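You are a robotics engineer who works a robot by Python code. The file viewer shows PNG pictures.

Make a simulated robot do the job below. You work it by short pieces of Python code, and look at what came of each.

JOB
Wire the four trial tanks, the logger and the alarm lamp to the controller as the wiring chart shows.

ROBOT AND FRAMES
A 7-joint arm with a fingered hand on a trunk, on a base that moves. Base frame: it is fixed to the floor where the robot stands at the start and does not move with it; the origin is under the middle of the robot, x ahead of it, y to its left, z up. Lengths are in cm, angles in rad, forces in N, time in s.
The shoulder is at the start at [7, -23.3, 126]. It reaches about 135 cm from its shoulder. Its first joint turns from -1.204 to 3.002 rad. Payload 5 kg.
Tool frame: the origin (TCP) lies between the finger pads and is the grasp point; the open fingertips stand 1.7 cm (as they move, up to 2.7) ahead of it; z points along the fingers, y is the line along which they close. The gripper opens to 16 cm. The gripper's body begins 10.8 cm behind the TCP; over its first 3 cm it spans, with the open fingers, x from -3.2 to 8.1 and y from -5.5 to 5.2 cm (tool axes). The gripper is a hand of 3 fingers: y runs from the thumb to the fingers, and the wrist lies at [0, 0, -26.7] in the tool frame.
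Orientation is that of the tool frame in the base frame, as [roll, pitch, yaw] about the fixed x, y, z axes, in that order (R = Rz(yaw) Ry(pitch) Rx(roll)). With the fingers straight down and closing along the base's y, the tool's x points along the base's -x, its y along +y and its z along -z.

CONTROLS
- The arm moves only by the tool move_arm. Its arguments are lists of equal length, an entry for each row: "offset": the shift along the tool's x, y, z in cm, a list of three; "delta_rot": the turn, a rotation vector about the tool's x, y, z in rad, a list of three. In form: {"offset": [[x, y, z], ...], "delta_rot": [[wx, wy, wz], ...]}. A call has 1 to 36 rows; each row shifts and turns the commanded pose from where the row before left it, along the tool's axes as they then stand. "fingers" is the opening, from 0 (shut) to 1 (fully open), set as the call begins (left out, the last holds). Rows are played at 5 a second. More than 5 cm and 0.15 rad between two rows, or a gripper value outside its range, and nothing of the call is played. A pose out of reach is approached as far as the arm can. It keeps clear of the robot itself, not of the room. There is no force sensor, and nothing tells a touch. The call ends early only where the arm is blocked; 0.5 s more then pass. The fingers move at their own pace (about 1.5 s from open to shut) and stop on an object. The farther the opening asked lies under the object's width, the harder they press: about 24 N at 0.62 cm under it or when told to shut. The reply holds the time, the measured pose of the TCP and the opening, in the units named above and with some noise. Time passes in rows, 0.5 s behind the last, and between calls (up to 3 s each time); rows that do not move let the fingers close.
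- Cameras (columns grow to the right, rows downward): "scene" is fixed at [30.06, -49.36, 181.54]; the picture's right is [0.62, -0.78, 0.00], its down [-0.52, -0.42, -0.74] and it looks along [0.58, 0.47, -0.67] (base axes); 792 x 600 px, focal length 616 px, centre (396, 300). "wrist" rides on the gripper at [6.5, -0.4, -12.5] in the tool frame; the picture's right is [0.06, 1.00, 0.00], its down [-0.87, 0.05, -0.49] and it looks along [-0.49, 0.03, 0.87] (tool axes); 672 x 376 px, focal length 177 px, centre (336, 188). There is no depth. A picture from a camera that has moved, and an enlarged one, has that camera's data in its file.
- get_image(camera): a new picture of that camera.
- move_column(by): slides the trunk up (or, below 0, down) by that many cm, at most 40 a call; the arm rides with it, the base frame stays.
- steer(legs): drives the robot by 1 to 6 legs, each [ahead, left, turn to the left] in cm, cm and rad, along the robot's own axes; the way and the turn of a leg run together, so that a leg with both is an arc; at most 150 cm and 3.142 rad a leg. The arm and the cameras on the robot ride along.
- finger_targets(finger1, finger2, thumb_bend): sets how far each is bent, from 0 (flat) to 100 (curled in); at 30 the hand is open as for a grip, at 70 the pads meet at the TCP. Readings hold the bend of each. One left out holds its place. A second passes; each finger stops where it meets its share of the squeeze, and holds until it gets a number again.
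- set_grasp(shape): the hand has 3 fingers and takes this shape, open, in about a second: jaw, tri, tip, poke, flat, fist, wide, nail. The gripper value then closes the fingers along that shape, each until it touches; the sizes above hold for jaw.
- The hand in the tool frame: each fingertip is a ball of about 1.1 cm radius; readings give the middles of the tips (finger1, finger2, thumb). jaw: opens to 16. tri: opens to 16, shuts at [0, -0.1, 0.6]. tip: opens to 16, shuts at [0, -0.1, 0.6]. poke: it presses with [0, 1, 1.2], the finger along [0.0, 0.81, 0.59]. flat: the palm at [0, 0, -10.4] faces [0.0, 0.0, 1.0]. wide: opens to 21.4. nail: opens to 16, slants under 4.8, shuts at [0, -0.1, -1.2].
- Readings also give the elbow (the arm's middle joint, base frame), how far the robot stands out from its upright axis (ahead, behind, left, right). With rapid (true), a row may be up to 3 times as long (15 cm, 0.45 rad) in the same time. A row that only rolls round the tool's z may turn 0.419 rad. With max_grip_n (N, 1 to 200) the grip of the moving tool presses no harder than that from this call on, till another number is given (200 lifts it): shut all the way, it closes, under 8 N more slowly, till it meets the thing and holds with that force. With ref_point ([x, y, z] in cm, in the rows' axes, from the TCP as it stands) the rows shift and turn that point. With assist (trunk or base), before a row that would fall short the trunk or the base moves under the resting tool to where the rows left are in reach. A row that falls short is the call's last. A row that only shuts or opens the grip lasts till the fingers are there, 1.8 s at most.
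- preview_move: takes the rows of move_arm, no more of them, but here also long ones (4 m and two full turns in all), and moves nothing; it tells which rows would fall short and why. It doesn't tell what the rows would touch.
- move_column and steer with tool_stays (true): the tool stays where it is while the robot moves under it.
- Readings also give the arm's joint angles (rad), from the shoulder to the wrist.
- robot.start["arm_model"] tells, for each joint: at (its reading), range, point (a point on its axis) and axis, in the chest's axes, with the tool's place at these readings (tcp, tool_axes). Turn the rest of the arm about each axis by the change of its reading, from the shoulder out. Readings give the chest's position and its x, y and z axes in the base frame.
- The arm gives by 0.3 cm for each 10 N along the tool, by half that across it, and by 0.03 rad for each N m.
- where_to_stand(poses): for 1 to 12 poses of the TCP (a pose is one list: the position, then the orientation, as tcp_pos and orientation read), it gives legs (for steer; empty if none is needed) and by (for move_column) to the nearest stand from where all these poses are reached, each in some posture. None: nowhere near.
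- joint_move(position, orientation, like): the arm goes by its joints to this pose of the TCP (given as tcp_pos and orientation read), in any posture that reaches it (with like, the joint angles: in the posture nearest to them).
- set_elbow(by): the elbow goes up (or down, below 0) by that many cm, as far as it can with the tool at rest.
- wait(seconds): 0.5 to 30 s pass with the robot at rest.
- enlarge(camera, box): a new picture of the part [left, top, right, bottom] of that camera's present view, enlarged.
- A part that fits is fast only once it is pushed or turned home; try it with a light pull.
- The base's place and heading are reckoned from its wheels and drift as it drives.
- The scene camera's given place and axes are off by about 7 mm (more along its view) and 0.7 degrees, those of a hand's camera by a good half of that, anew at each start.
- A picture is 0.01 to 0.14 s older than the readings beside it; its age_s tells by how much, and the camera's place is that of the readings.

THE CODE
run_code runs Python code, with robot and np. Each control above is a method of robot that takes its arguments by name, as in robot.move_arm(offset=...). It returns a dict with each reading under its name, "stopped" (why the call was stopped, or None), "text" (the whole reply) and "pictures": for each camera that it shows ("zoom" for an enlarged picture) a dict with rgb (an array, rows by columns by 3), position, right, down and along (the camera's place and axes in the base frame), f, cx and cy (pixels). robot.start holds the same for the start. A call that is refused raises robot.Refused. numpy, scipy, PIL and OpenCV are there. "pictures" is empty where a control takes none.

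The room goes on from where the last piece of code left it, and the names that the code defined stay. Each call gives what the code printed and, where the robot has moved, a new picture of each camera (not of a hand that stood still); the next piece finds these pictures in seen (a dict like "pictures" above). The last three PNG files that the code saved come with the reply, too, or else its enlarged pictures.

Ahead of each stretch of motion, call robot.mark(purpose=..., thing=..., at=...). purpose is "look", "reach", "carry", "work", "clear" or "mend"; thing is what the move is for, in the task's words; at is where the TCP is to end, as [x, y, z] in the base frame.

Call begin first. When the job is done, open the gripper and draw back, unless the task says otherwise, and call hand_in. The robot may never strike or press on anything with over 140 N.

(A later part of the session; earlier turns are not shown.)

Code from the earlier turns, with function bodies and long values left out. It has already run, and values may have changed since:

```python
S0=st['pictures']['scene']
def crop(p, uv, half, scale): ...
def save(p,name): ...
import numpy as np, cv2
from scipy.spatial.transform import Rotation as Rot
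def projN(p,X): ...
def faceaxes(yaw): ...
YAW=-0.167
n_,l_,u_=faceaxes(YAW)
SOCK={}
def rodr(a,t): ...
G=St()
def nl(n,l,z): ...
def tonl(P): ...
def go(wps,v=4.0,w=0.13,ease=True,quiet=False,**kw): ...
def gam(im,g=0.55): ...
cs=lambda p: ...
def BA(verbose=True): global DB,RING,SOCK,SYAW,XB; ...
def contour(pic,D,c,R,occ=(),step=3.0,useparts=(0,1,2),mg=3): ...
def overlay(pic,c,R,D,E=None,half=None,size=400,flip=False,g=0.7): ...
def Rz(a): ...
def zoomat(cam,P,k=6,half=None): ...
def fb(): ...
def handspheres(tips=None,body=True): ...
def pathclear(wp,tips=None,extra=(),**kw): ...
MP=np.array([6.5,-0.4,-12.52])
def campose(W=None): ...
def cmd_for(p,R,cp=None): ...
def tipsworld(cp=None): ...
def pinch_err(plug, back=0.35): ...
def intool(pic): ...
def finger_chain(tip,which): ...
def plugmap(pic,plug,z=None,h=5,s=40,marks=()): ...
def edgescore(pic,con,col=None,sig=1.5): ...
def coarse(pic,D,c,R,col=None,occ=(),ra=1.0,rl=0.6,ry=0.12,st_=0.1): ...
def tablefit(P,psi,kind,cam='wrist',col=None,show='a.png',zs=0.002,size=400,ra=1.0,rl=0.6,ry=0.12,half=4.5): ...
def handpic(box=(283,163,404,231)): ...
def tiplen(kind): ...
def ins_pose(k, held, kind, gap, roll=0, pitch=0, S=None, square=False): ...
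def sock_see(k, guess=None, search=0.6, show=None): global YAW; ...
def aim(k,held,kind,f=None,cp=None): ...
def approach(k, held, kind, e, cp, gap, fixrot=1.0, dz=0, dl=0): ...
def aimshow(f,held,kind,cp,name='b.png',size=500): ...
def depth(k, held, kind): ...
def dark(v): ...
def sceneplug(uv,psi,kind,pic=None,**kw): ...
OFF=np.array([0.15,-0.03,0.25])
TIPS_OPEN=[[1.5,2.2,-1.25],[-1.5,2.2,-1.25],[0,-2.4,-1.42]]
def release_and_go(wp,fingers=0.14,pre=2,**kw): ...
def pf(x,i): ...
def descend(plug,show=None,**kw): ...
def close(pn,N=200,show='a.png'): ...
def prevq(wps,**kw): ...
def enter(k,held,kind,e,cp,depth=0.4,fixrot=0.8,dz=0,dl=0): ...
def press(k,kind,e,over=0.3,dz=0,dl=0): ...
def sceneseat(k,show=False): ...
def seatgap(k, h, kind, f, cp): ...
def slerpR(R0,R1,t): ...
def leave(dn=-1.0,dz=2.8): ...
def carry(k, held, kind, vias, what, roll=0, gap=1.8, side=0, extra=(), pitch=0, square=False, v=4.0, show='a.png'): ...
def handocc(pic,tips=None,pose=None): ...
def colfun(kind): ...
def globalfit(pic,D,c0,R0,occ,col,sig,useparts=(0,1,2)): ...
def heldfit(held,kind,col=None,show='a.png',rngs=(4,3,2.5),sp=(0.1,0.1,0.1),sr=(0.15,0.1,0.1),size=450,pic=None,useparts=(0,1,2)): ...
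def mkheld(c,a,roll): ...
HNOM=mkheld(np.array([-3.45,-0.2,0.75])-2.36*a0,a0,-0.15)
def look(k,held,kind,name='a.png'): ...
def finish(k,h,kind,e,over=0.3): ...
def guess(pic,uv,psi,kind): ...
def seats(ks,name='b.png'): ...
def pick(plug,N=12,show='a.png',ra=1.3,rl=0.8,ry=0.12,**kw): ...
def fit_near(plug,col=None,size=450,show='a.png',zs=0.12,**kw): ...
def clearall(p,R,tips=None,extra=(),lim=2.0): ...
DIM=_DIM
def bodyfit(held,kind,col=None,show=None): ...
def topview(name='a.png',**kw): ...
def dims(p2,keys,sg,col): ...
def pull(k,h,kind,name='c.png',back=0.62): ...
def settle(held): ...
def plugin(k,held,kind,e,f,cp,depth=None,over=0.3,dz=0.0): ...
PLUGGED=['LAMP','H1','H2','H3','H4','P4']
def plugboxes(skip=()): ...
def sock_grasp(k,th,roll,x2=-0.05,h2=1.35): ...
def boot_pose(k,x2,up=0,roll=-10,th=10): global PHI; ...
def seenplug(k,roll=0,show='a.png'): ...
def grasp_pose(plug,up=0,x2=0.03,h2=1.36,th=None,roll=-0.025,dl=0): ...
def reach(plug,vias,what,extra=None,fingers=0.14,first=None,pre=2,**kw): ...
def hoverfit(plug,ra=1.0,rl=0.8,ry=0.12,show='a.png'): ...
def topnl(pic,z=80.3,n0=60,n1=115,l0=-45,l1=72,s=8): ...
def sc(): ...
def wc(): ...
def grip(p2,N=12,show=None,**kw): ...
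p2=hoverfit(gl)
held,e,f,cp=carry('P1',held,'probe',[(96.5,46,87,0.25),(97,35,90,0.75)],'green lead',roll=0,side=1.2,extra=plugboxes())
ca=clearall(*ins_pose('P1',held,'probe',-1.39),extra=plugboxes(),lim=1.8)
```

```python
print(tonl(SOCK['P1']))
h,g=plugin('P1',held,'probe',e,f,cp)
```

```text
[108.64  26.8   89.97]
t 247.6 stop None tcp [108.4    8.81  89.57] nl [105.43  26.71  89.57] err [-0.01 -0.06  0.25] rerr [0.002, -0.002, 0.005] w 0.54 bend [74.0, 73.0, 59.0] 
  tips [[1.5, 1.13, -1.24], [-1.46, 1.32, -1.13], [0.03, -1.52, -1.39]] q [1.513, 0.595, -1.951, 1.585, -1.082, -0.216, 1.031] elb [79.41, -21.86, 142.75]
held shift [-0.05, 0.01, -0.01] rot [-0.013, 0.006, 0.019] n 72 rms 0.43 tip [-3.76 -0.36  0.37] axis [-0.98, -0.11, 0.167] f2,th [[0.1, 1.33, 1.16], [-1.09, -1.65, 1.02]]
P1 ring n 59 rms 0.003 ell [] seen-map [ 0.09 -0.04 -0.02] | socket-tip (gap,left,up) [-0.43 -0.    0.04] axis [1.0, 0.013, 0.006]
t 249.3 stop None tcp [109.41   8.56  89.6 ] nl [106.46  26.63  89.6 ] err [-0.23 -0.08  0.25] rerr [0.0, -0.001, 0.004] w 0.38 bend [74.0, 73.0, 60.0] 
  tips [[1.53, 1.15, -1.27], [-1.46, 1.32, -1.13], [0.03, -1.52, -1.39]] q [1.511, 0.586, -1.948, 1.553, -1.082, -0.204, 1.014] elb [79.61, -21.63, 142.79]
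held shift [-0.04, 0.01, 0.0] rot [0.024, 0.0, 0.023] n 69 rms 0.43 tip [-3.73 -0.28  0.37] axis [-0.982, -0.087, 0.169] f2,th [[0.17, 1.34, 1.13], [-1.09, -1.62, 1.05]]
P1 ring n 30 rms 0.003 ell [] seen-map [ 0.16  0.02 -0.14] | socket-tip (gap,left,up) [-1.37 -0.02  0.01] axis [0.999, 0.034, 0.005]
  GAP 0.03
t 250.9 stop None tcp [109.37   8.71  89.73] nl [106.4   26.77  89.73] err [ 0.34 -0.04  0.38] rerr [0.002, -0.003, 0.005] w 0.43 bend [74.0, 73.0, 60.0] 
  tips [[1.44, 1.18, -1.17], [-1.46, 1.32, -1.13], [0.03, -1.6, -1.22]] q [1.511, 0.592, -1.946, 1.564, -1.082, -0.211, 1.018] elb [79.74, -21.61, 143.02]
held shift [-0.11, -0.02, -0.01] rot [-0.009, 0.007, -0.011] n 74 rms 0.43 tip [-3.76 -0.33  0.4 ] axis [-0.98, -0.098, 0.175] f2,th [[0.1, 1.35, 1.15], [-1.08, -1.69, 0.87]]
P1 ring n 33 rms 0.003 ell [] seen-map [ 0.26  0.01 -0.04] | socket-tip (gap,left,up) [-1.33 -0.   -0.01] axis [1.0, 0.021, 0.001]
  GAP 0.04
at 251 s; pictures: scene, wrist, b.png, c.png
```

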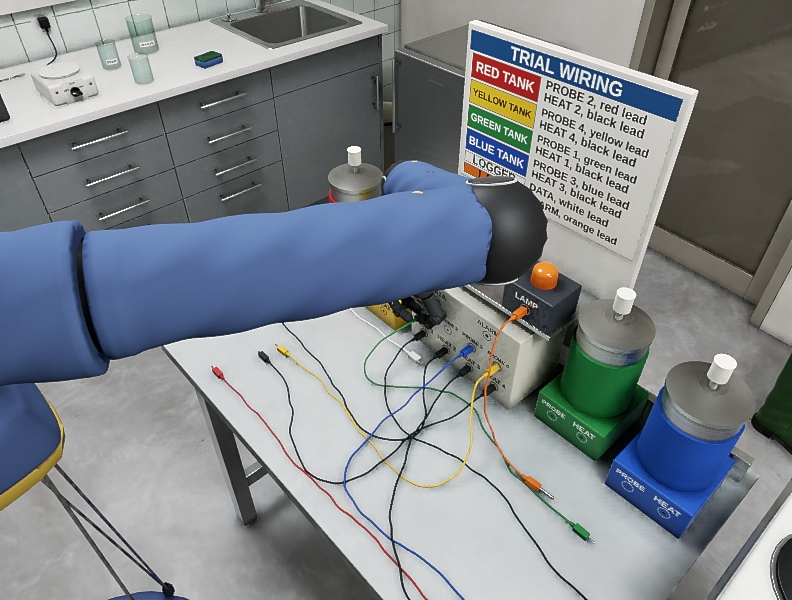

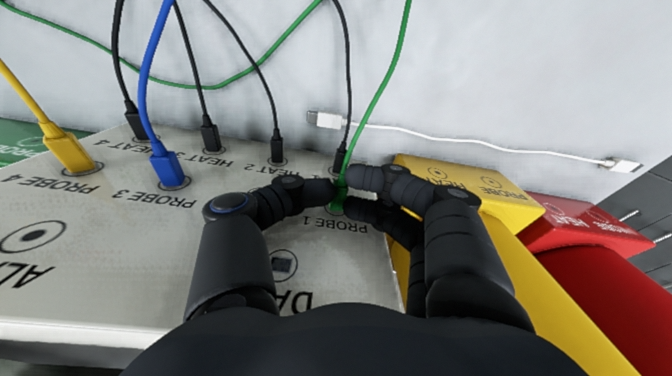

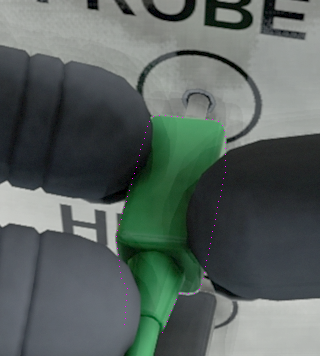

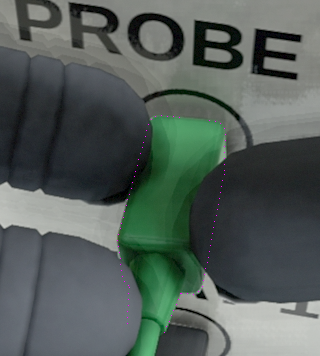

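```python
PLUGGED.append('P1');G.last='P1'
orr=sceneplug((533,484),YAW-np.pi/2+0.1,'alarm',pic=robot.get_image(camera='scene')['pictures']['scene'],size=500)
save(plugmap(zoomat('scene',orr['c'],half=9),orr,h=7,s=35),'b.png')
print(clearall(*grasp_pose(orr),TIPS_OPEN,extra=plugboxes(),lim=4))
for ro in (-30,-25,-20,-15,-10): print(ro,clearall(*ins_pose('ALARM',HNOM,'alarm',-3.0,roll=np.radians(ro)),extra=plugboxes(),lim=2.5))
```

```text
plug [94.889, -29.215, -1.667, 80.61] nl [ 98.43 -13.04  80.61] n 163 rms 0.39 sdz 0.00
{}
-30 {'C': (0.34, [-1.5, 1.3, -1.1]), 'LAMP': (2.29, [0.0, -6.0, -5.0]), 'LAMPc': (1.45, [0.0, -6.0, -5.0])}
-25 {'C': (0.34, [-1.5, 1.3, -1.1]), 'LAMP': (2.05, [0.0, -6.0, -5.0]), 'LAMPc': (1.07, [0.0, -6.0, -5.0])}
-20 {'C': (0.34, [-1.5, 1.3, -1.1]), 'LAMP': (1.97, [0.0, -6.0, -5.0]), 'LAMPc': (0.88, [0.0, -6.0, -5.0])}
-15 {'C': (0.34, [-1.5, 1.3, -1.1]), 'LAMP': (2.03, [0.0, -5.5, -6.5]), 'LAMPc': (0.55, [0.0, -5.5, -6.5])}
-10 {'C': (0.34, [-1.5, 1.3, -1.1]), 'LAMP': (1.95, [0.0, -5.5, -6.5]), 'LAMPc': (0.31, [0.0, -5.5, -6.5])}
at 251 s; pictures: a.png, b.png
```

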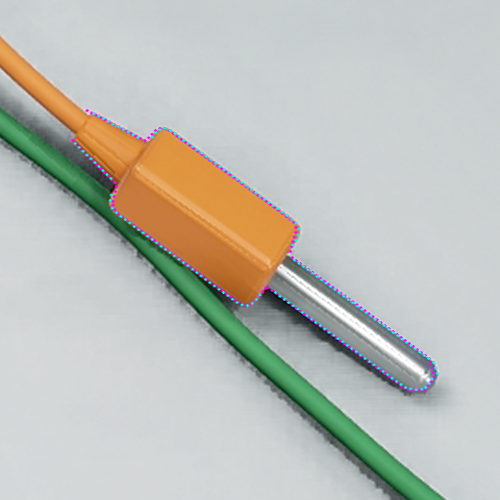

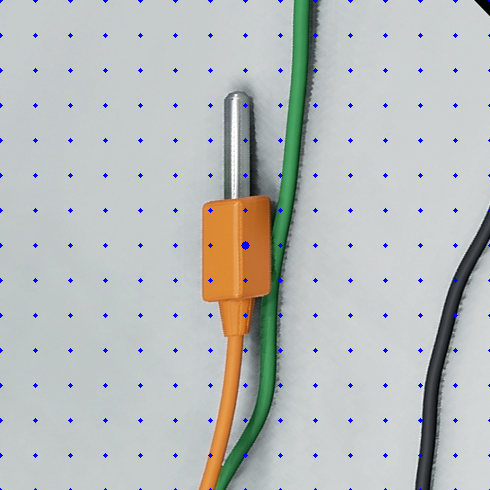

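```python
reach(orr,[(96,21,96.5,0.1),(89,3,95,0.5),(92,-11.5,90,0.85)],'orange lead, free plug',roll=-0.05)
p2=hoverfit(orr);seats(['P1','H1'])
```

```text
path (0.31, 'C', [-1.5, 2.2, -1.2]) grasp (4.27, 'G', [-1.5, 6.6, -4.7])
t 256.5 stop None tcp [ 95.21 -28.3   83.45] nl [ 98.59 -12.08  83.45] err [ 0.4  -0.17  0.18] rerr [0.003, 0.004, 0.004] w 2.21 bend [70.0, 70.0, 55.0] 
  tips [[1.53, 2.15, -1.23], [-1.46, 2.2, -1.08], [0.04, -2.41, -1.45]] q [1.442, 0.99, -1.979, 1.499, -1.192, -0.152, 2.051] elb [64.58, -38.56, 140.88]
plug [94.647, -29.839, -1.534, 80.431] nl [ 98.29 -13.69  80.43] n 126 rms 0.64 sdz 0.06
P1 gap 0.02 roll -0.08 pitch 0.002 yaw 0.029 n 69 rms 0.37
H1 gap 0.00 roll 0.15 pitch 0.000 yaw 0.000 n 0 rms nan
at 256 s; pictures: scene, wrist, a.png, b.png
```

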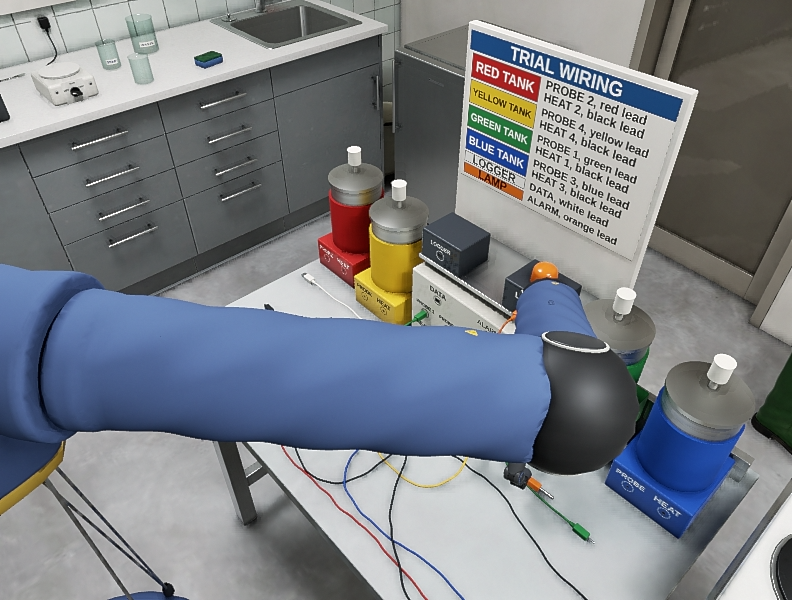

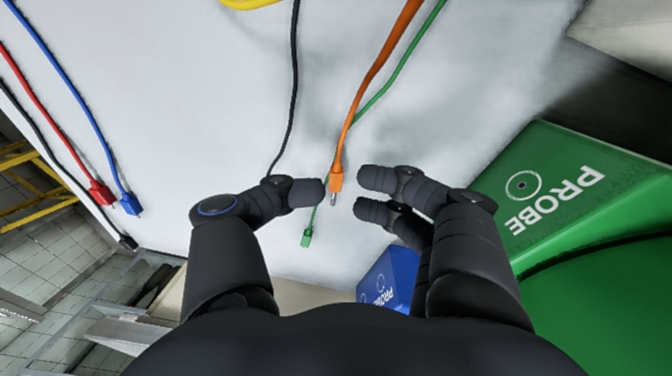

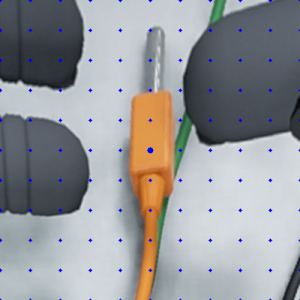

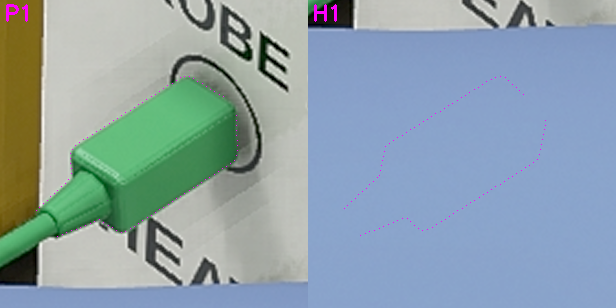

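```python
def fit6(plug,show='a.png',half=3.8,sp=(0.3,0.2,0.1),sr=(0.15,0.08,0.08),size=450,z=80.62):
    cp=campose();Rw=plug.get('R',Rz(plug['psi']));c=plug['c']
    # slide along the line of sight to the expected height
    o=cp[0]+cp[1]@MP;c=o+(c-o)*(z-o[2])/(c[2]-o[2])
    hh=heldfit((cp[1].T@(c-cp[0]),cp[1].T@Rw),plug['kind'],sp=sp,sr=sr,show=show,size=size,pic=zoomat('wrist',c,half=half))
    c=cp[0]+cp[1]@hh[0];Rw=cp[1]@hh[1];ro,pi,ps=Rot.from_matrix(Rw).as_euler('xyz')
    print('world nl',tonl(c),'roll %.3f pitch(nose down) %.3f psi %.3f'%(ro,pi,ps))
    return dict(plug,c=c,psi=ps,R=Rw,pitch=pi,hh=hh)
p6=fit6(p2,half=4.5,size=600)
save(gam(zoomat('scene',p6['c'],half=5)['rgb'],0.8),'b.png')
```

```text
held shift [-0.11, -0.07, 0.1] rot [-0.191, 0.155, -0.018] n 131 rms 0.26 tip [-5.1  -0.41  4.27] axis [-0.95, -0.027, 0.311] f2,th [[-0.79, 2.02, 4.2], [-2.21, -2.59, 3.58]]
world nl [ 98.18 -13.47  80.72] roll -0.194 pitch(nose down) 0.152 psi -1.567
at 256 s; pictures: a.png, b.png
```

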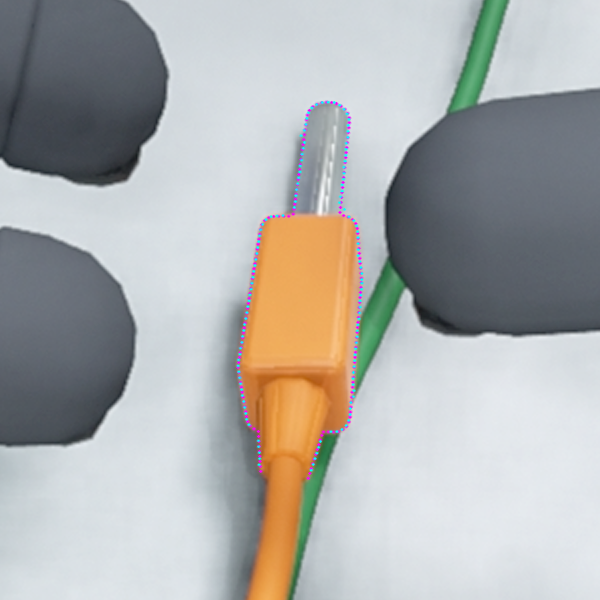

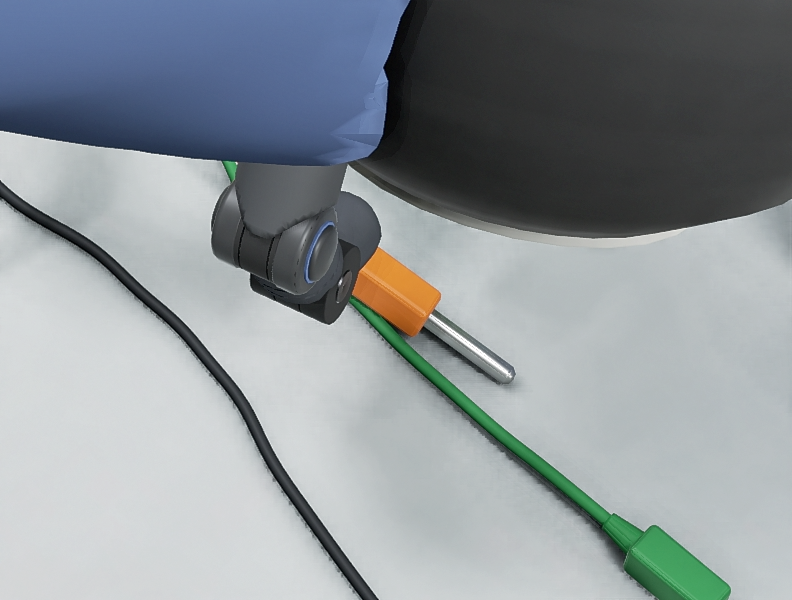

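```python
p6=fit6(p6,half=4.5,z=80.9,sp=(0.2,0.2,0.2),sr=(0.1,0.08,0.08),show=None)
pw=zoomat('wrist',p6['c'],half=4.5);ps_=zoomat('scene',p6['c'],half=5);D=DIM['alarm'];cp=campose()
c0,R0=p6['c'],p6['R']
save(np.hstack([overlay(pw,c0,R0,D,size=400,flip=True),overlay(ps_,c0,R0,D,size=400)]),'a.png')
def grasp6(pl,up=0,x2=0.03,h2=1.2,roll=0,pitch=None):
    pitch=pl['pitch'] if pitch is None else pitch
    p,R=grasp_pose(dict(pl,c=np.zeros(3),psi=0),x2=x2,h2=h2)
    W=Rz(pl['psi'])@rodr([0,1,0],pitch)@rodr([1,0,0],roll)
    return pl['c']+W@p+up*u_,W@R
p,R=grasp6(p6,roll=-0.08);print((np.array(TIPS_OPEN)@R.T+p)[:,2],Rot.from_matrix(G.R.T@R).as_rotvec())
```

```text
held shift [0.13, 0.02, -0.14] rot [0.003, 0.002, 0.0] n 126 rms 0.26 tip [-5.08 -0.41  4.26] axis [-0.949, -0.026, 0.313] f2,th [[-0.78, 2.04, 4.17], [-2.2, -2.57, 3.56]]
world nl [ 98.18 -13.46  80.74] roll -0.191 pitch(nose down) 0.154 psi -1.567
[81.75 81.78 82.31] [-0.    0.15 -0.11]
at 256 s; pictures: a.png
```

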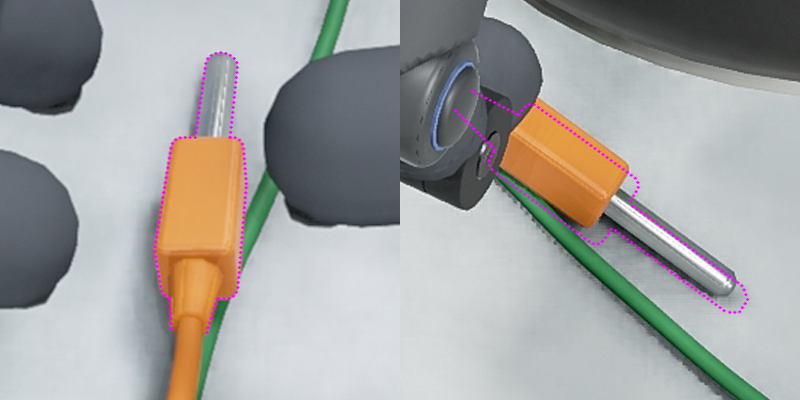

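```python
def stance(pl): 
    T=(np.array(G.r['fingertips'])-pl['hh'][0])@pl['hh'][1];print('stance',T.round(2).tolist());return T
T=cmd_for(*grasp6(p6,roll=-0.08,pitch=0.14))
go([(T[0]+1.3*u_,T[1],1.2),(T[0],T[1],0.7)],w=0.07)
p7=fit6(p6,half=4.2,z=p6['c'][2],sp=(0.3,0.25,0.15),sr=(0.15,0.08,0.1));stance(p7)
```

```text
t 258.2 stop None tcp [ 94.57 -28.59  80.75] nl [ 98.01 -12.47  80.75] err [ 0.18 -0.15  0.2 ] rerr [0.003, 0.004, 0.006] w 2.21 bend [70.0, 70.0, 55.0] 
  tips [[1.53, 2.15, -1.23], [-1.46, 2.2, -1.08], [0.04, -2.41, -1.45]] q [1.4, 1.012, -1.981, 1.44, -1.091, -0.028, 1.852] elb [63.03, -39.19, 140.1]
held shift [-0.12, 0.03, 0.03] rot [-0.007, -0.001, 0.0] n 141 rms 0.29 tip [-5.25 -0.64  0.75] axis [-0.972, -0.14, 0.188] f2,th [[-0.02, 2.14, 1.28], [-0.91, -2.63, 0.92]]
world nl [ 98.19 -13.33  80.79] roll -0.198 pitch(nose down) 0.153 psi -1.566
stance [[-2.95, 1.72, 0.82], [-0.02, 2.14, 1.28], [-0.91, -2.63, 0.92]]
at 258 s; pictures: scene, wrist, a.png
```

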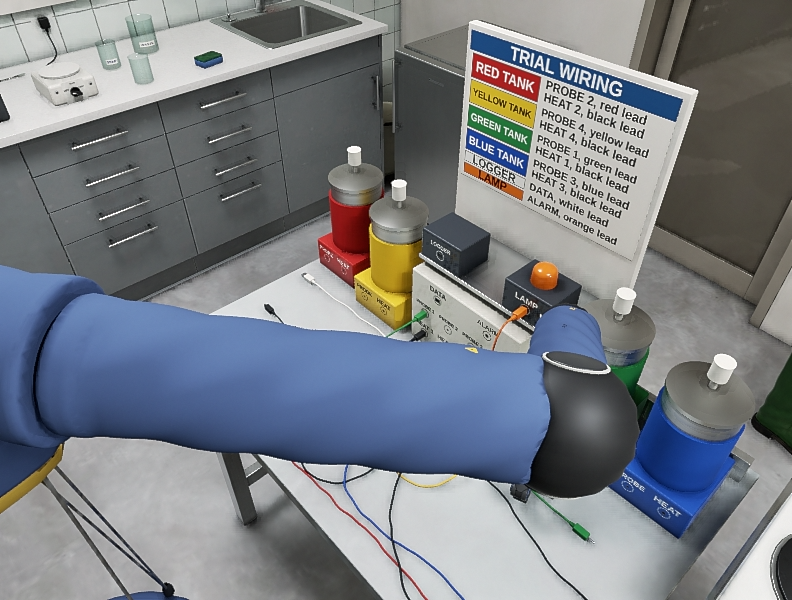

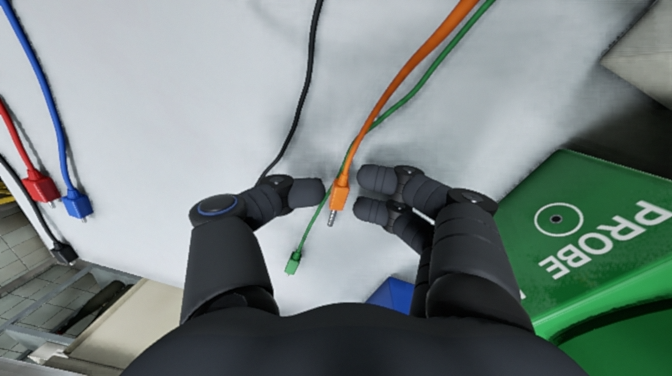

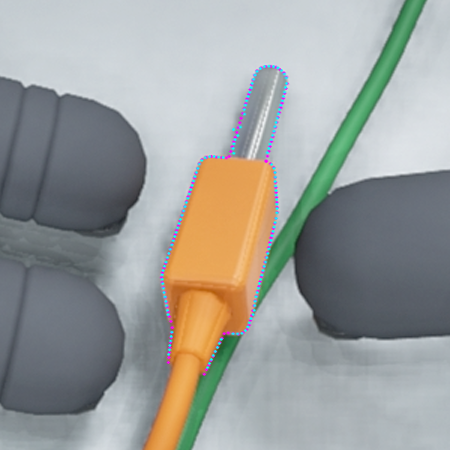

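```python
def close6(pl,N=12,show='a.png'):
    G.r=robot.move_arm(offset=[[0,0,0]],delta_rot=[[0,0,0]],fingers=0,max_grip_n=N);fb()
    return heldfit(pl['hh'],pl['kind'],sp=(0.15,0.3,0.05),sr=(0.1,0.05,0.1),show=show,rngs=(18,10,5,3,2.5))
held=close6(p7)
for ro in (-30,-25,-20): print(ro,clearall(*ins_pose('ALARM',held,'alarm',-3.0,roll=np.radians(ro)),extra=plugboxes(),lim=2.5))
```

```text
t 259.5 bend [74.0, 73.0, 59.0] tips [[1.51, 1.19, -1.19], [-1.56, 1.31, -1.22], [0.1, -1.58, -1.26]] w 0.62
held shift [-0.03, -0.07, 0.05] rot [-0.04, 0.002, 0.047] n 125 rms 0.28 tip [-5.24 -0.51  0.73] axis [-0.976, -0.094, 0.196] f2,th [[0.26, 1.27, 1.36], [-1.1, -1.7, 0.68]]
-30 {'C': (0.02, [-1.6, 1.3, -1.2]), 'LAMP': (2.04, [0.0, -6.0, -5.0]), 'LAMPc': (1.5, [0.0, -6.0, -5.0])}
-25 {'C': (0.02, [-1.6, 1.3, -1.2]), 'LAMP': (1.85, [0.0, -6.0, -5.0]), 'LAMPc': (1.22, [0.0, -6.0, -5.0])}
-20 {'C': (0.02, [-1.6, 1.3, -1.2]), 'LAMP': (1.82, [0.0, -6.0, -5.0]), 'LAMPc': (1.03, [0.0, -5.5, -6.5])}
at 260 s; pictures: scene, wrist, a.png
```

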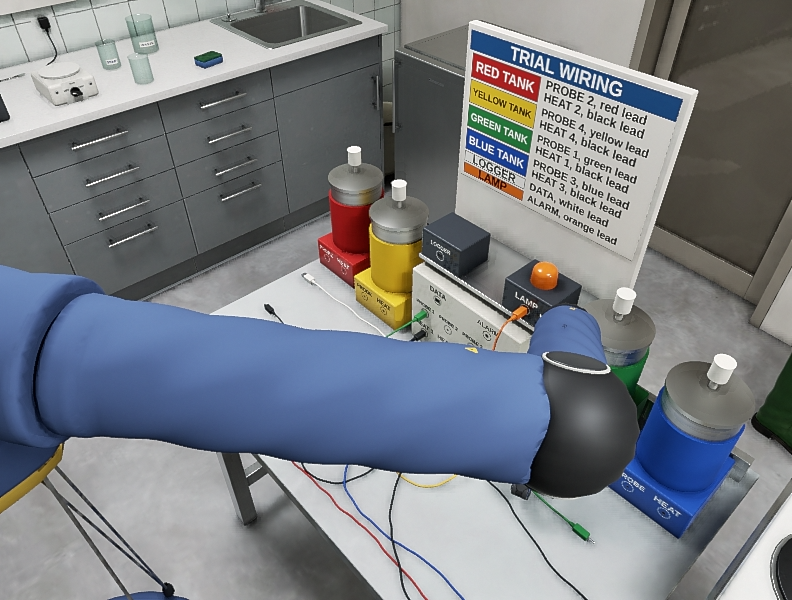

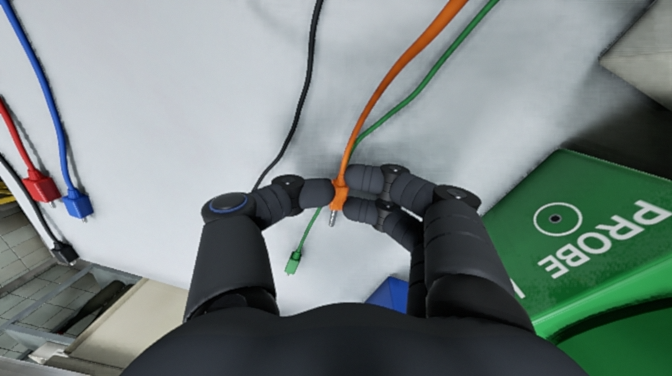

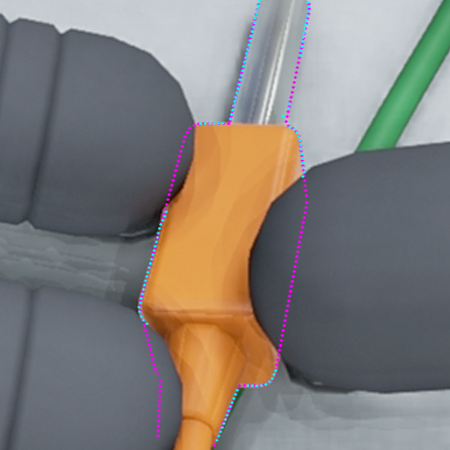

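```python
held,e,f,cp=carry('ALARM',held,'alarm',[(94.5,-11,88,0.2),(89.5,0,94.5,0.65),(92.5,10.5,97,0.95)],'orange lead',roll=-25,side=1.5,extra=plugboxes())
```

```text
home (0.02, 'C', [-1.6, 1.3, -1.2])
path (4.17, 'LAMPc', [0.0, -6.0, -5.0])
t 264.1 stop None tcp [101.48  -7.83  95.75] nl [101.37   9.15  95.75] err [ 0.18 -0.14  0.32] rerr [0.003, 0.001, -0.002] w 0.44 bend [74.0, 74.0, 59.0] 
  tips [[1.56, 1.1, -1.36], [-1.49, 1.2, -1.21], [0.1, -1.58, -1.26]] q [1.772, 0.555, -2.314, 1.744, -1.292, -0.236, 1.22] elb [79.91, -20.64, 154.42]
held shift [0.04, 0.0, -0.19] rot [-0.128, 0.028, 0.016] n 95 rms 0.50 tip [-5.21 -0.49  1.05] axis [-0.971, -0.084, 0.226] f2,th [[0.14, 0.95, 1.66], [-1.18, -1.78, 0.62]]
ALARM ring n 90 rms 0.001 ell [-0.001, 0.001] seen-map [ 0.04 -0.14 -0.01] | socket-tip (gap,left,up) [1.79 0.05 0.2 ] axis [0.999, -0.007, -0.035]
at 264 s; pictures: scene, wrist, a.png
```

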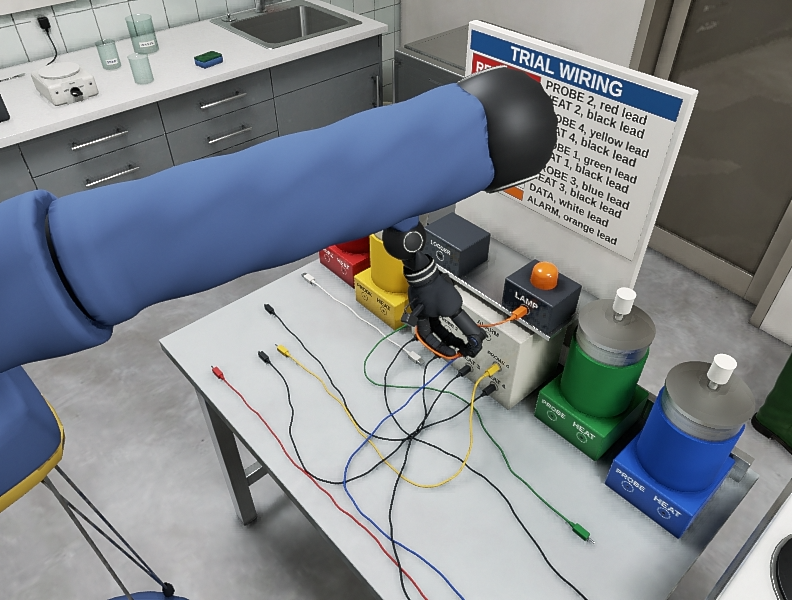

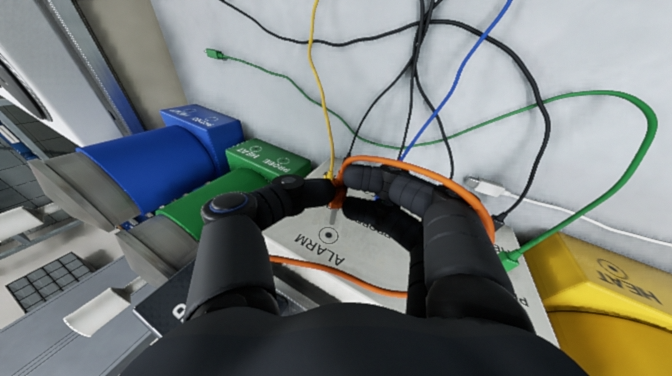

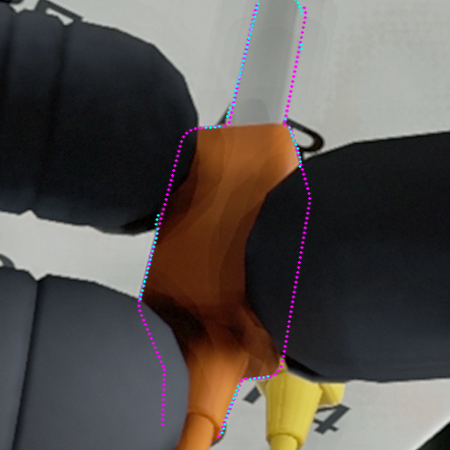

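```python
z=robot.enlarge(camera='scene',box=[385,262,553,390])['pictures']['zoom'];save(gam(z['rgb'],0.6),'a.png')
z=robot.enlarge(camera='wrist',box=[240,130,560,330])['pictures']['zoom'];save(gam(z['rgb'],0.6)[::-1,::-1],'b.png')
```

```text
at 264 s; pictures: a.png, b.png
```

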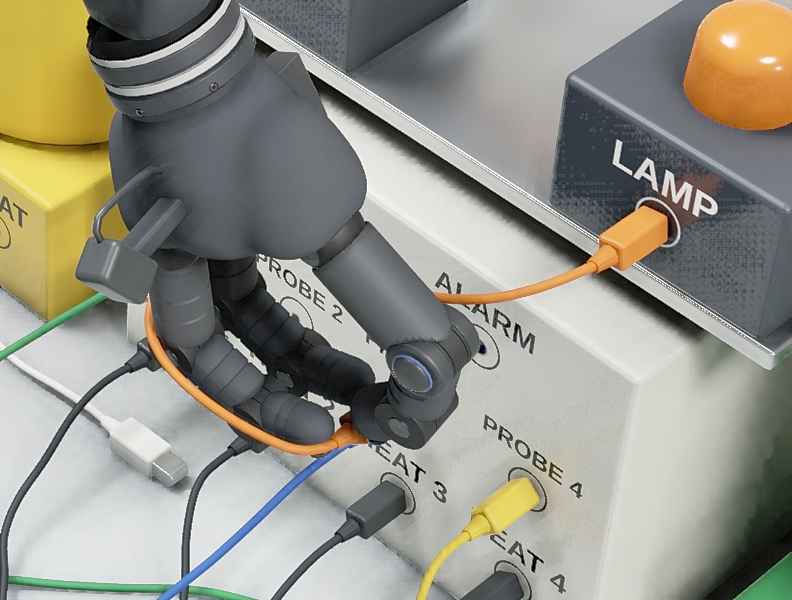

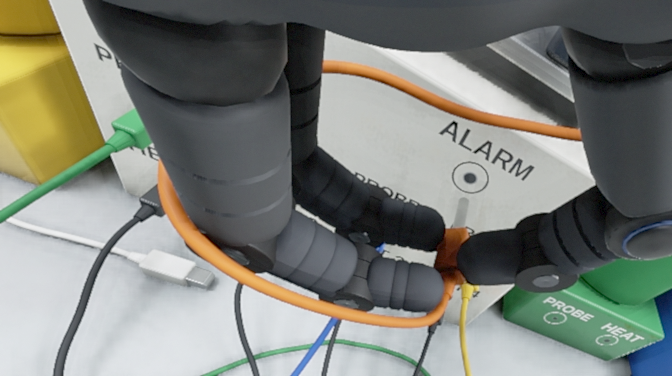

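```python
seats(['LAMP'])
pic=handpic((283,172,404,240))
held=heldfit(held,'alarm',pic=pic,show=None,sp=(0.1,0.1,0.1),sr=(0.1,0.05,0.05))
q=intool(pic);im=gam(pic['rgb'],0.6).copy()
for u,v in contour(q,DIM['alarm'],held[0],held[1],step=5,mg=0)[:,4:6]: cv2.circle(im,(int(u),int(v)),0,(255,0,255),-1)
save(cv2.resize(im[::-1,::-1][:,170:520],None,fx=2,fy=2),'a.png')
e,f,cp=aim('ALARM',held,'alarm')
p,R=ins_pose('ALARM',held,'alarm',-3.0,roll=np.radians(-25));S=handspheres();X=S[:,:3]@R.T+p
for s,x in zip(S,X):
    if s[0]<-1 and s[1]>0: print(s.round(1),tonl(x).round(1),round(tonl(SOCK['ALARM'])[0]-tonl(x)[0]-s[3],2))
```

```text
LAMP gap 0.04 roll -0.19 pitch -0.002 yaw -0.007 n 75 rms 0.48
held shift [0.02, 0.01, -0.02] rot [0.007, -0.003, -0.0] n 97 rms 0.57 tip [-5.23 -0.48  1.07] axis [-0.971, -0.084, 0.223] f2,th [[0.12, 0.94, 1.67], [-1.2, -1.79, 0.66]]
ALARM ring n 90 rms 0.001 ell [-0.001, 0.001] seen-map [ 0.04 -0.14 -0.01] | socket-tip (gap,left,up) [1.77 0.05 0.22] axis [0.999, -0.005, -0.032]
[-1.5  1.2 -1.2  1.1] [107.2  11.1  96.6] 0.18
[-1.5  2.5 -1.6  1.1] [107.   12.4  96.4] 0.35
[-1.5  3.8 -1.9  1.1] [106.8  13.8  96.1] 0.52
[-1.5  3.8 -1.9  1.2] [106.8  13.8  96.1] 0.42
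[-1.5  4.6 -2.8  1.2] [106.6  14.8  96.6] 0.68
[-1.5  5.3 -3.8  1.2] [106.3  15.9  97.1] 0.93
[-1.5  6.1 -4.7  1.2] [106.1  16.9  97.6] 1.19
[-1.5  6.1 -4.7  1.5] [106.1  16.9  97.6] 0.89
[-1.5  5.6 -6.3  1.5] [105.7  17.2  99.2] 1.2
[-1.5  5.1 -7.8  1.5] [105.4  17.4 100.8] 1.51
[-1.5  4.7 -9.4  1.5] [105.1  17.6 102.4] 1.81
[ -1.5   4.2 -11.    1.5] [104.8  17.9 104. ] 2.12
[ -1.2   3.2 -12.6   2.4] [104.3  17.6 105.8] 1.76
[ -1.2   3.2 -15.    2.4] [103.7  18.6 107.9] 2.28
at 264 s; pictures: b.png, a.png
```

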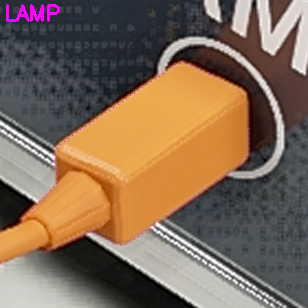

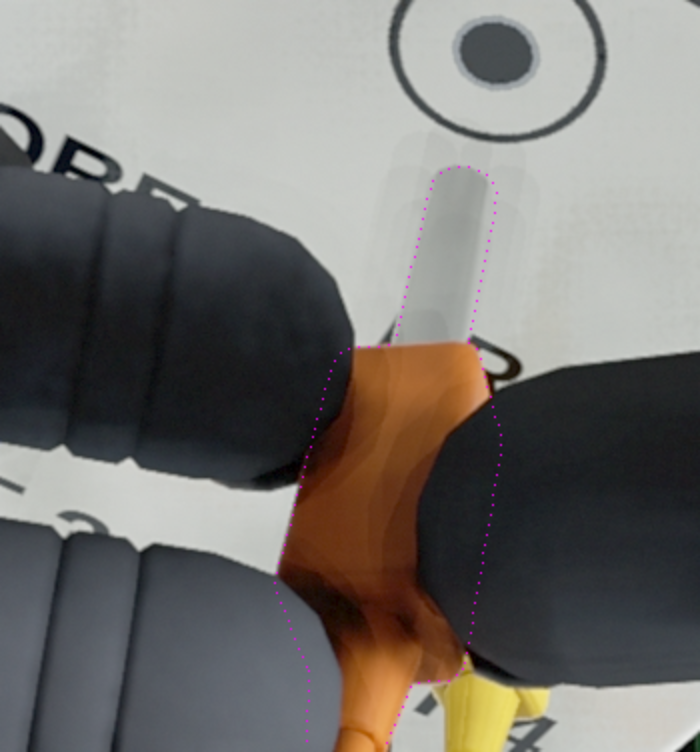

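```python
enter('ALARM',held,'alarm',e,cp,depth=0.55)
h,e,f,cp=look('ALARM',held,'alarm','b.png');print('slip',(held[0]-h[0])@held[1][:,0])
```

```text
t 265.8 stop None tcp [103.73  -8.34  95.77] nl [103.67   9.02  95.77] err [ 0.14 -0.26  0.26] rerr [0.005, 0.005, 0.004] w 0.44 bend [74.0, 73.0, 59.0] 
  tips [[1.56, 1.1, -1.36], [-1.49, 1.2, -1.21], [0.1, -1.58, -1.26]] q [1.766, 0.552, -2.311, 1.703, -1.276, -0.251, 1.185] elb [80.07, -20.2, 153.77]
held shift [0.02, 0.01, -0.0] rot [0.009, 0.004, 0.008] n 52 rms 0.33 tip [-5.24 -0.44  1.11] axis [-0.97, -0.077, 0.228] f2,th [[0.1, 0.95, 1.67], [-1.24, -1.79, 0.68]]
ALARM ring n 81 rms 0.002 ell [-0.0, 0.0] seen-map [ 0.08 -0.16  0.04] | socket-tip (gap,left,up) [-0.5   0.05  0.16] axis [1.0, 0.007, -0.016]
slip -0.017959134511434768
at 266 s; pictures: scene, wrist, b.png
```

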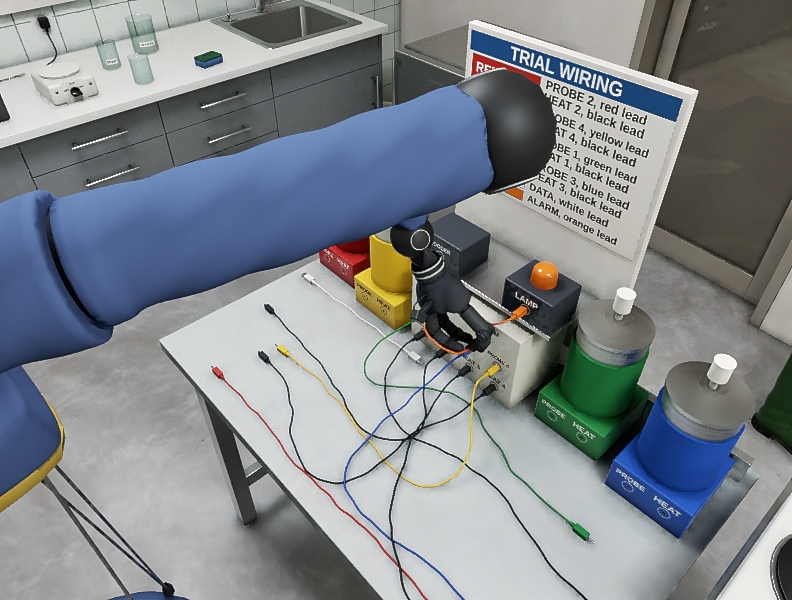

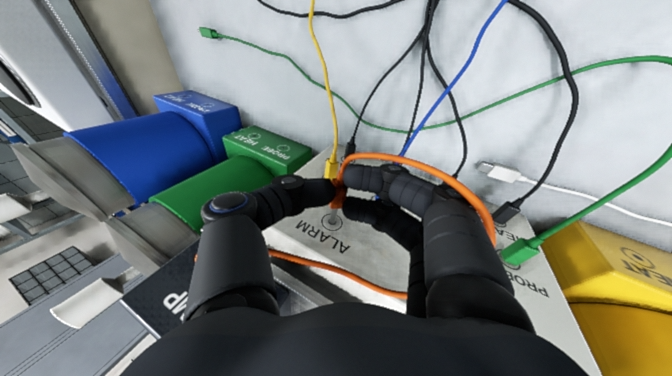

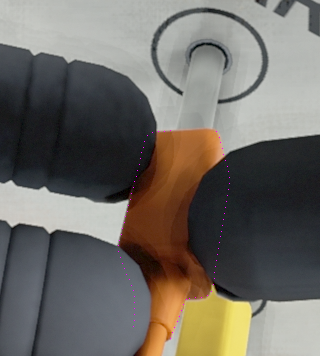

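```python
n=faceaxes(SYAW['ALARM'])[0]
go([(G.p+0.5*n+0.09*u_+0.02*l_,G.R,0.3),(G.p+1.55*n+0.1*u_+0.03*l_,G.R,0.45)])
h0=h;h,e,f,cp=look('ALARM',h,'alarm','b.png');slip=(h0[0]-h[0])@h0[1][:,0];print('slip',slip)
assert slip<0.15 and e[0]<-1.7 and abs(e[1])<0.2 and abs(e[2])<0.2
h,g=finish('ALARM',h,'alarm',e)
```

```text
t 267.2 stop None tcp [104.98  -8.44  95.9 ] nl [104.92   9.13  95.9 ] err [-0.14 -0.11  0.29] rerr [0.001, 0.007, 0.003] w 0.44 bend [74.0, 73.0, 60.0] 
  tips [[1.56, 1.1, -1.36], [-1.49, 1.2, -1.21], [0.1, -1.58, -1.26]] q [1.761, 0.545, -2.306, 1.665, -1.272, -0.239, 1.157] elb [80.01, -20.39, 153.69]
held shift [-0.07, 0.01, 0.01] rot [0.029, -0.004, -0.001] n 55 rms 0.37 tip [-5.18 -0.42  1.07] axis [-0.971, -0.077, 0.225] f2,th [[0.18, 0.98, 1.63], [-1.16, -1.78, 0.72]]
ALARM ring n 51 rms 0.002 ell [] seen-map [-0.   -0.08  0.04] | socket-tip (gap,left,up) [-1.83  0.02  0.09] axis [1.0, 0.007, -0.015]
slip 0.07401268360768017
t 269.2 stop None tcp [106.44  -8.61  95.75] nl [106.39   9.2   95.75] err [-0.13 -0.03  0.08] rerr [0.002, 0.005, 0.001] w 0.2 bend [74.0, 73.0, 60.0] 
  tips [[1.47, 1.12, -1.24], [-1.49, 1.23, -1.05], [0.02, -1.46, -1.37]] q [1.754, 0.538, -2.3, 1.628, -1.269, -0.23, 1.131] elb [80.41, -19.43, 153.35]
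held shift [-0.04, 0.01, -0.0] rot [0.01, 0.004, 0.0] n 50 rms 0.34 tip [-5.13 -0.41  1.08] axis [-0.971, -0.077, 0.228] f2,th [[0.25, 1.05, 1.48], [-1.08, -1.69, 0.89]]
ALARM ring n 25 rms 0.002 ell [] seen-map [ 0.22 -0.1  -0.26] | socket-tip (gap,left,up) [-2.84 -0.05 -0.11] axis [1.0, 0.003, -0.016]
  GAP -0.01
t 270.9 stop None tcp [106.3   -8.63  95.82] nl [106.26   9.16  95.82] err [ 0.34 -0.16  0.15] rerr [0.004, 0.004, 0.001] w 0.28 bend [74.0, 73.0, 60.0] 
  tips [[1.46, 1.1, -1.09], [-1.57, 1.36, -0.99], [-0.01, -1.51, -1.27]] q [1.765, 0.536, -2.314, 1.641, -1.26, -0.229, 1.141] elb [80.39, -19.47, 154.03]
held shift [-0.08, 0.0, -0.01] rot [0.0, 0.006, 0.007] n 60 rms 0.40 tip [-5.2  -0.39  1.14] axis [-0.969, -0.072, 0.235] f2,th [[0.26, 1.19, 1.48], [-1.11, -1.71, 0.79]]
ALARM ring n 27 rms 0.003 ell [] seen-map [ 0.09 -0.08 -0.12] | socket-tip (gap,left,up) [-2.9  -0.03 -0.01] axis [1.0, 0.008, -0.022]
  GAP 0.03
at 271 s; pictures: scene, wrist, b.png, c.png
```

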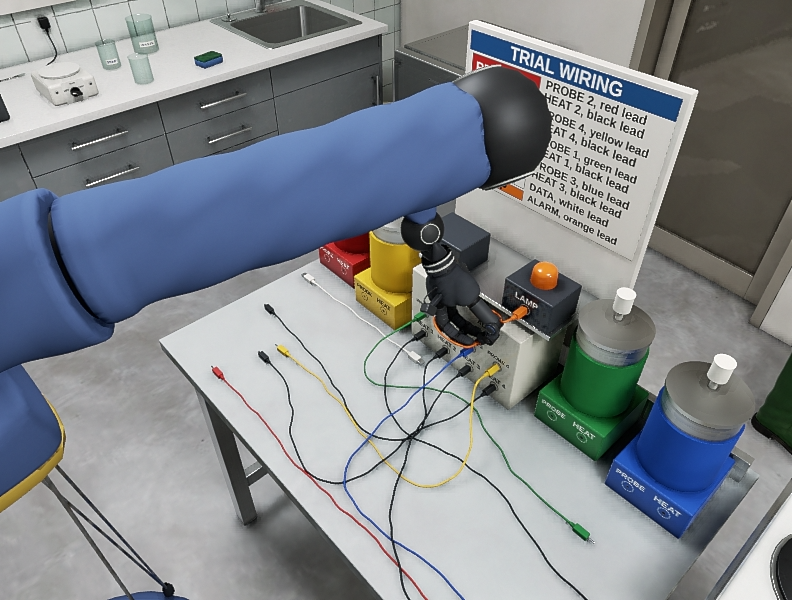

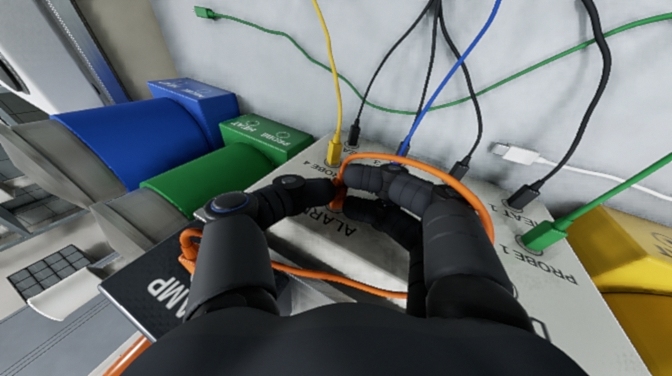

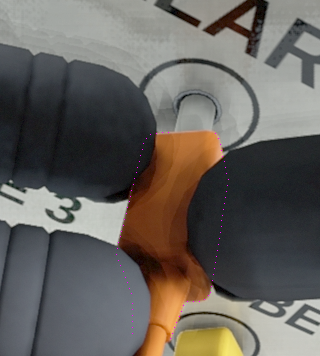

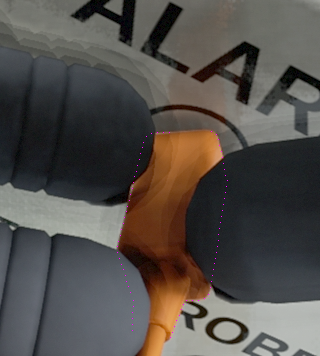

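```python
PLUGGED.append('ALARM');G.last='ALARM'
wp=[(G.p+nl(-0.7,0.3,1.8),G.R,1.0),(G.p+nl(-2.6,0.2,5.0),G.R,1.3)]
print(pathclear(wp,TIPS_OPEN,extra=plugboxes(['ALARM'])),clearall(wp[-1][0]+OFF,G.R,TIPS_OPEN,extra=plugboxes()))
robot.mark(purpose='clear',thing='orange lead: slip the fingers out of its loop',at=list(wp[-1][0]))
release_and_go(wp)
z=robot.enlarge(camera='scene',box=[385,245,553,373])['pictures']['zoom'];save(gam(z['rgb'],0.6),'a.png')
```

```text
(0.5, 'C', [-1.5, 2.2, -1.2]) {'LAMPc': (1.92, [0.0, -4.5, -2.0])}
t 273.8 stop None tcp [103.89  -8.17 100.33] nl [103.8    9.21 100.33] err [ 0.46 -0.33 -0.34] rerr [-0.006, -0.008, -0.001] w 3.21 bend [61.0, 70.0, 55.0] 
  tips [[1.48, 3.28, -0.6], [-1.48, 2.12, -1.2], [0.02, -2.33, -1.35]] q [1.826, 0.564, -2.292, 1.754, -1.332, -0.236, 1.213] elb [79.04, -20.75, 156.6]
at 274 s; pictures: scene, wrist, a.png
```

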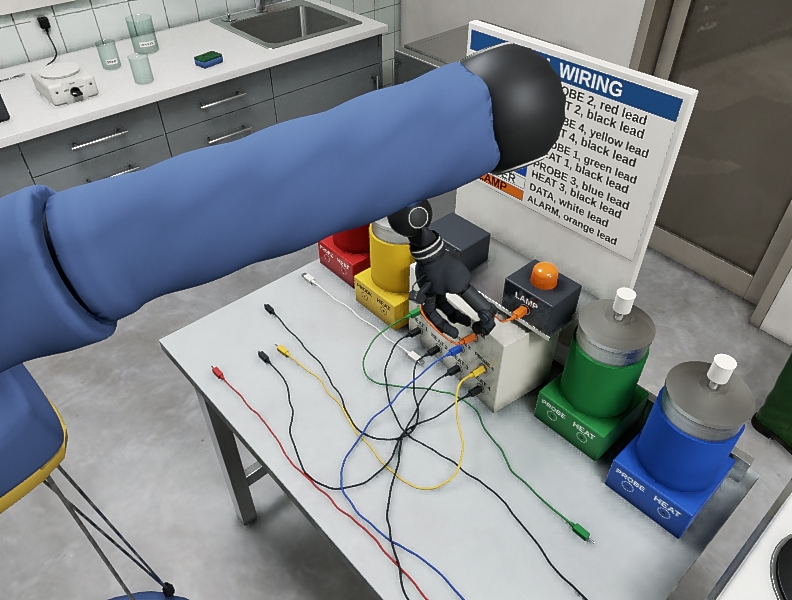

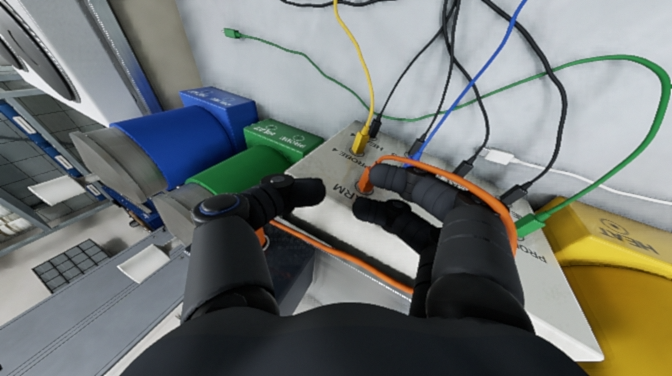

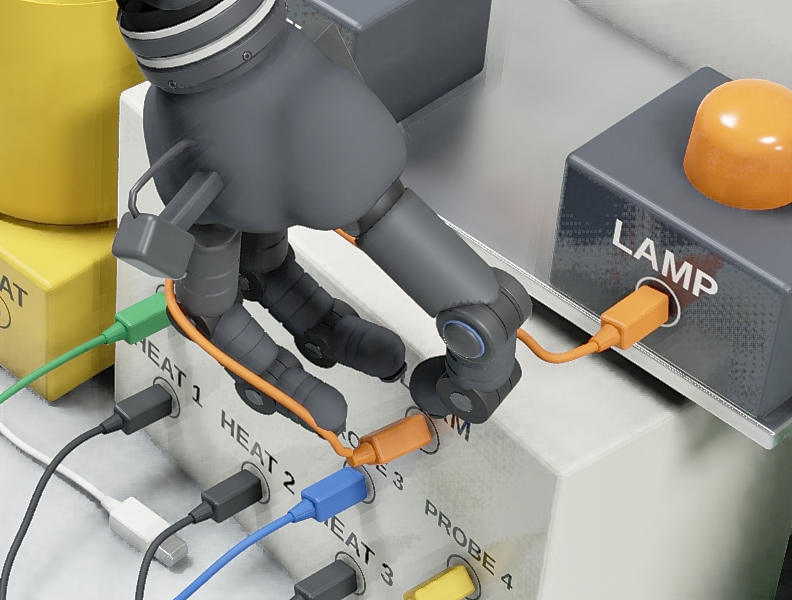

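```python
z=robot.enlarge(camera='scene',box=[385,250,605,417])['pictures']['zoom'];zc=cs(z);im=gam(z['rgb'],0.7).copy()
cor={}
for nn in (108.4,):
    for ll in (1.3,31.3):
        for zz in (80,100):
            u,v=projN(zc,nl(nn,ll,zz));cv2.circle(im,(int(u),int(v)),3,(255,0,255),-1)
for k in ('H1','H2','H3','H4','P1','P2','P3','P4','ALARM','DATA'):
    u,v=projN(zc,SOCK[k]);cv2.circle(im,(int(u),int(v)),2,(0,0,255),-1)
save(im,'a.png')
s0=crop(cs(S0),(495,333.5),110,3.6) if False else None
a=S0['rgb'][250:417,385:605];save(cv2.resize(a,(792,600),interpolation=cv2.INTER_CUBIC),'b.png')
z=robot.enlarge(camera='wrist',box=[240,110,600,330])['pictures']['zoom'];save(gam(z['rgb'],0.6)[::-1,::-1],'c.png')
```

```text
at 275 s; pictures: a.png, b.png, c.png
```

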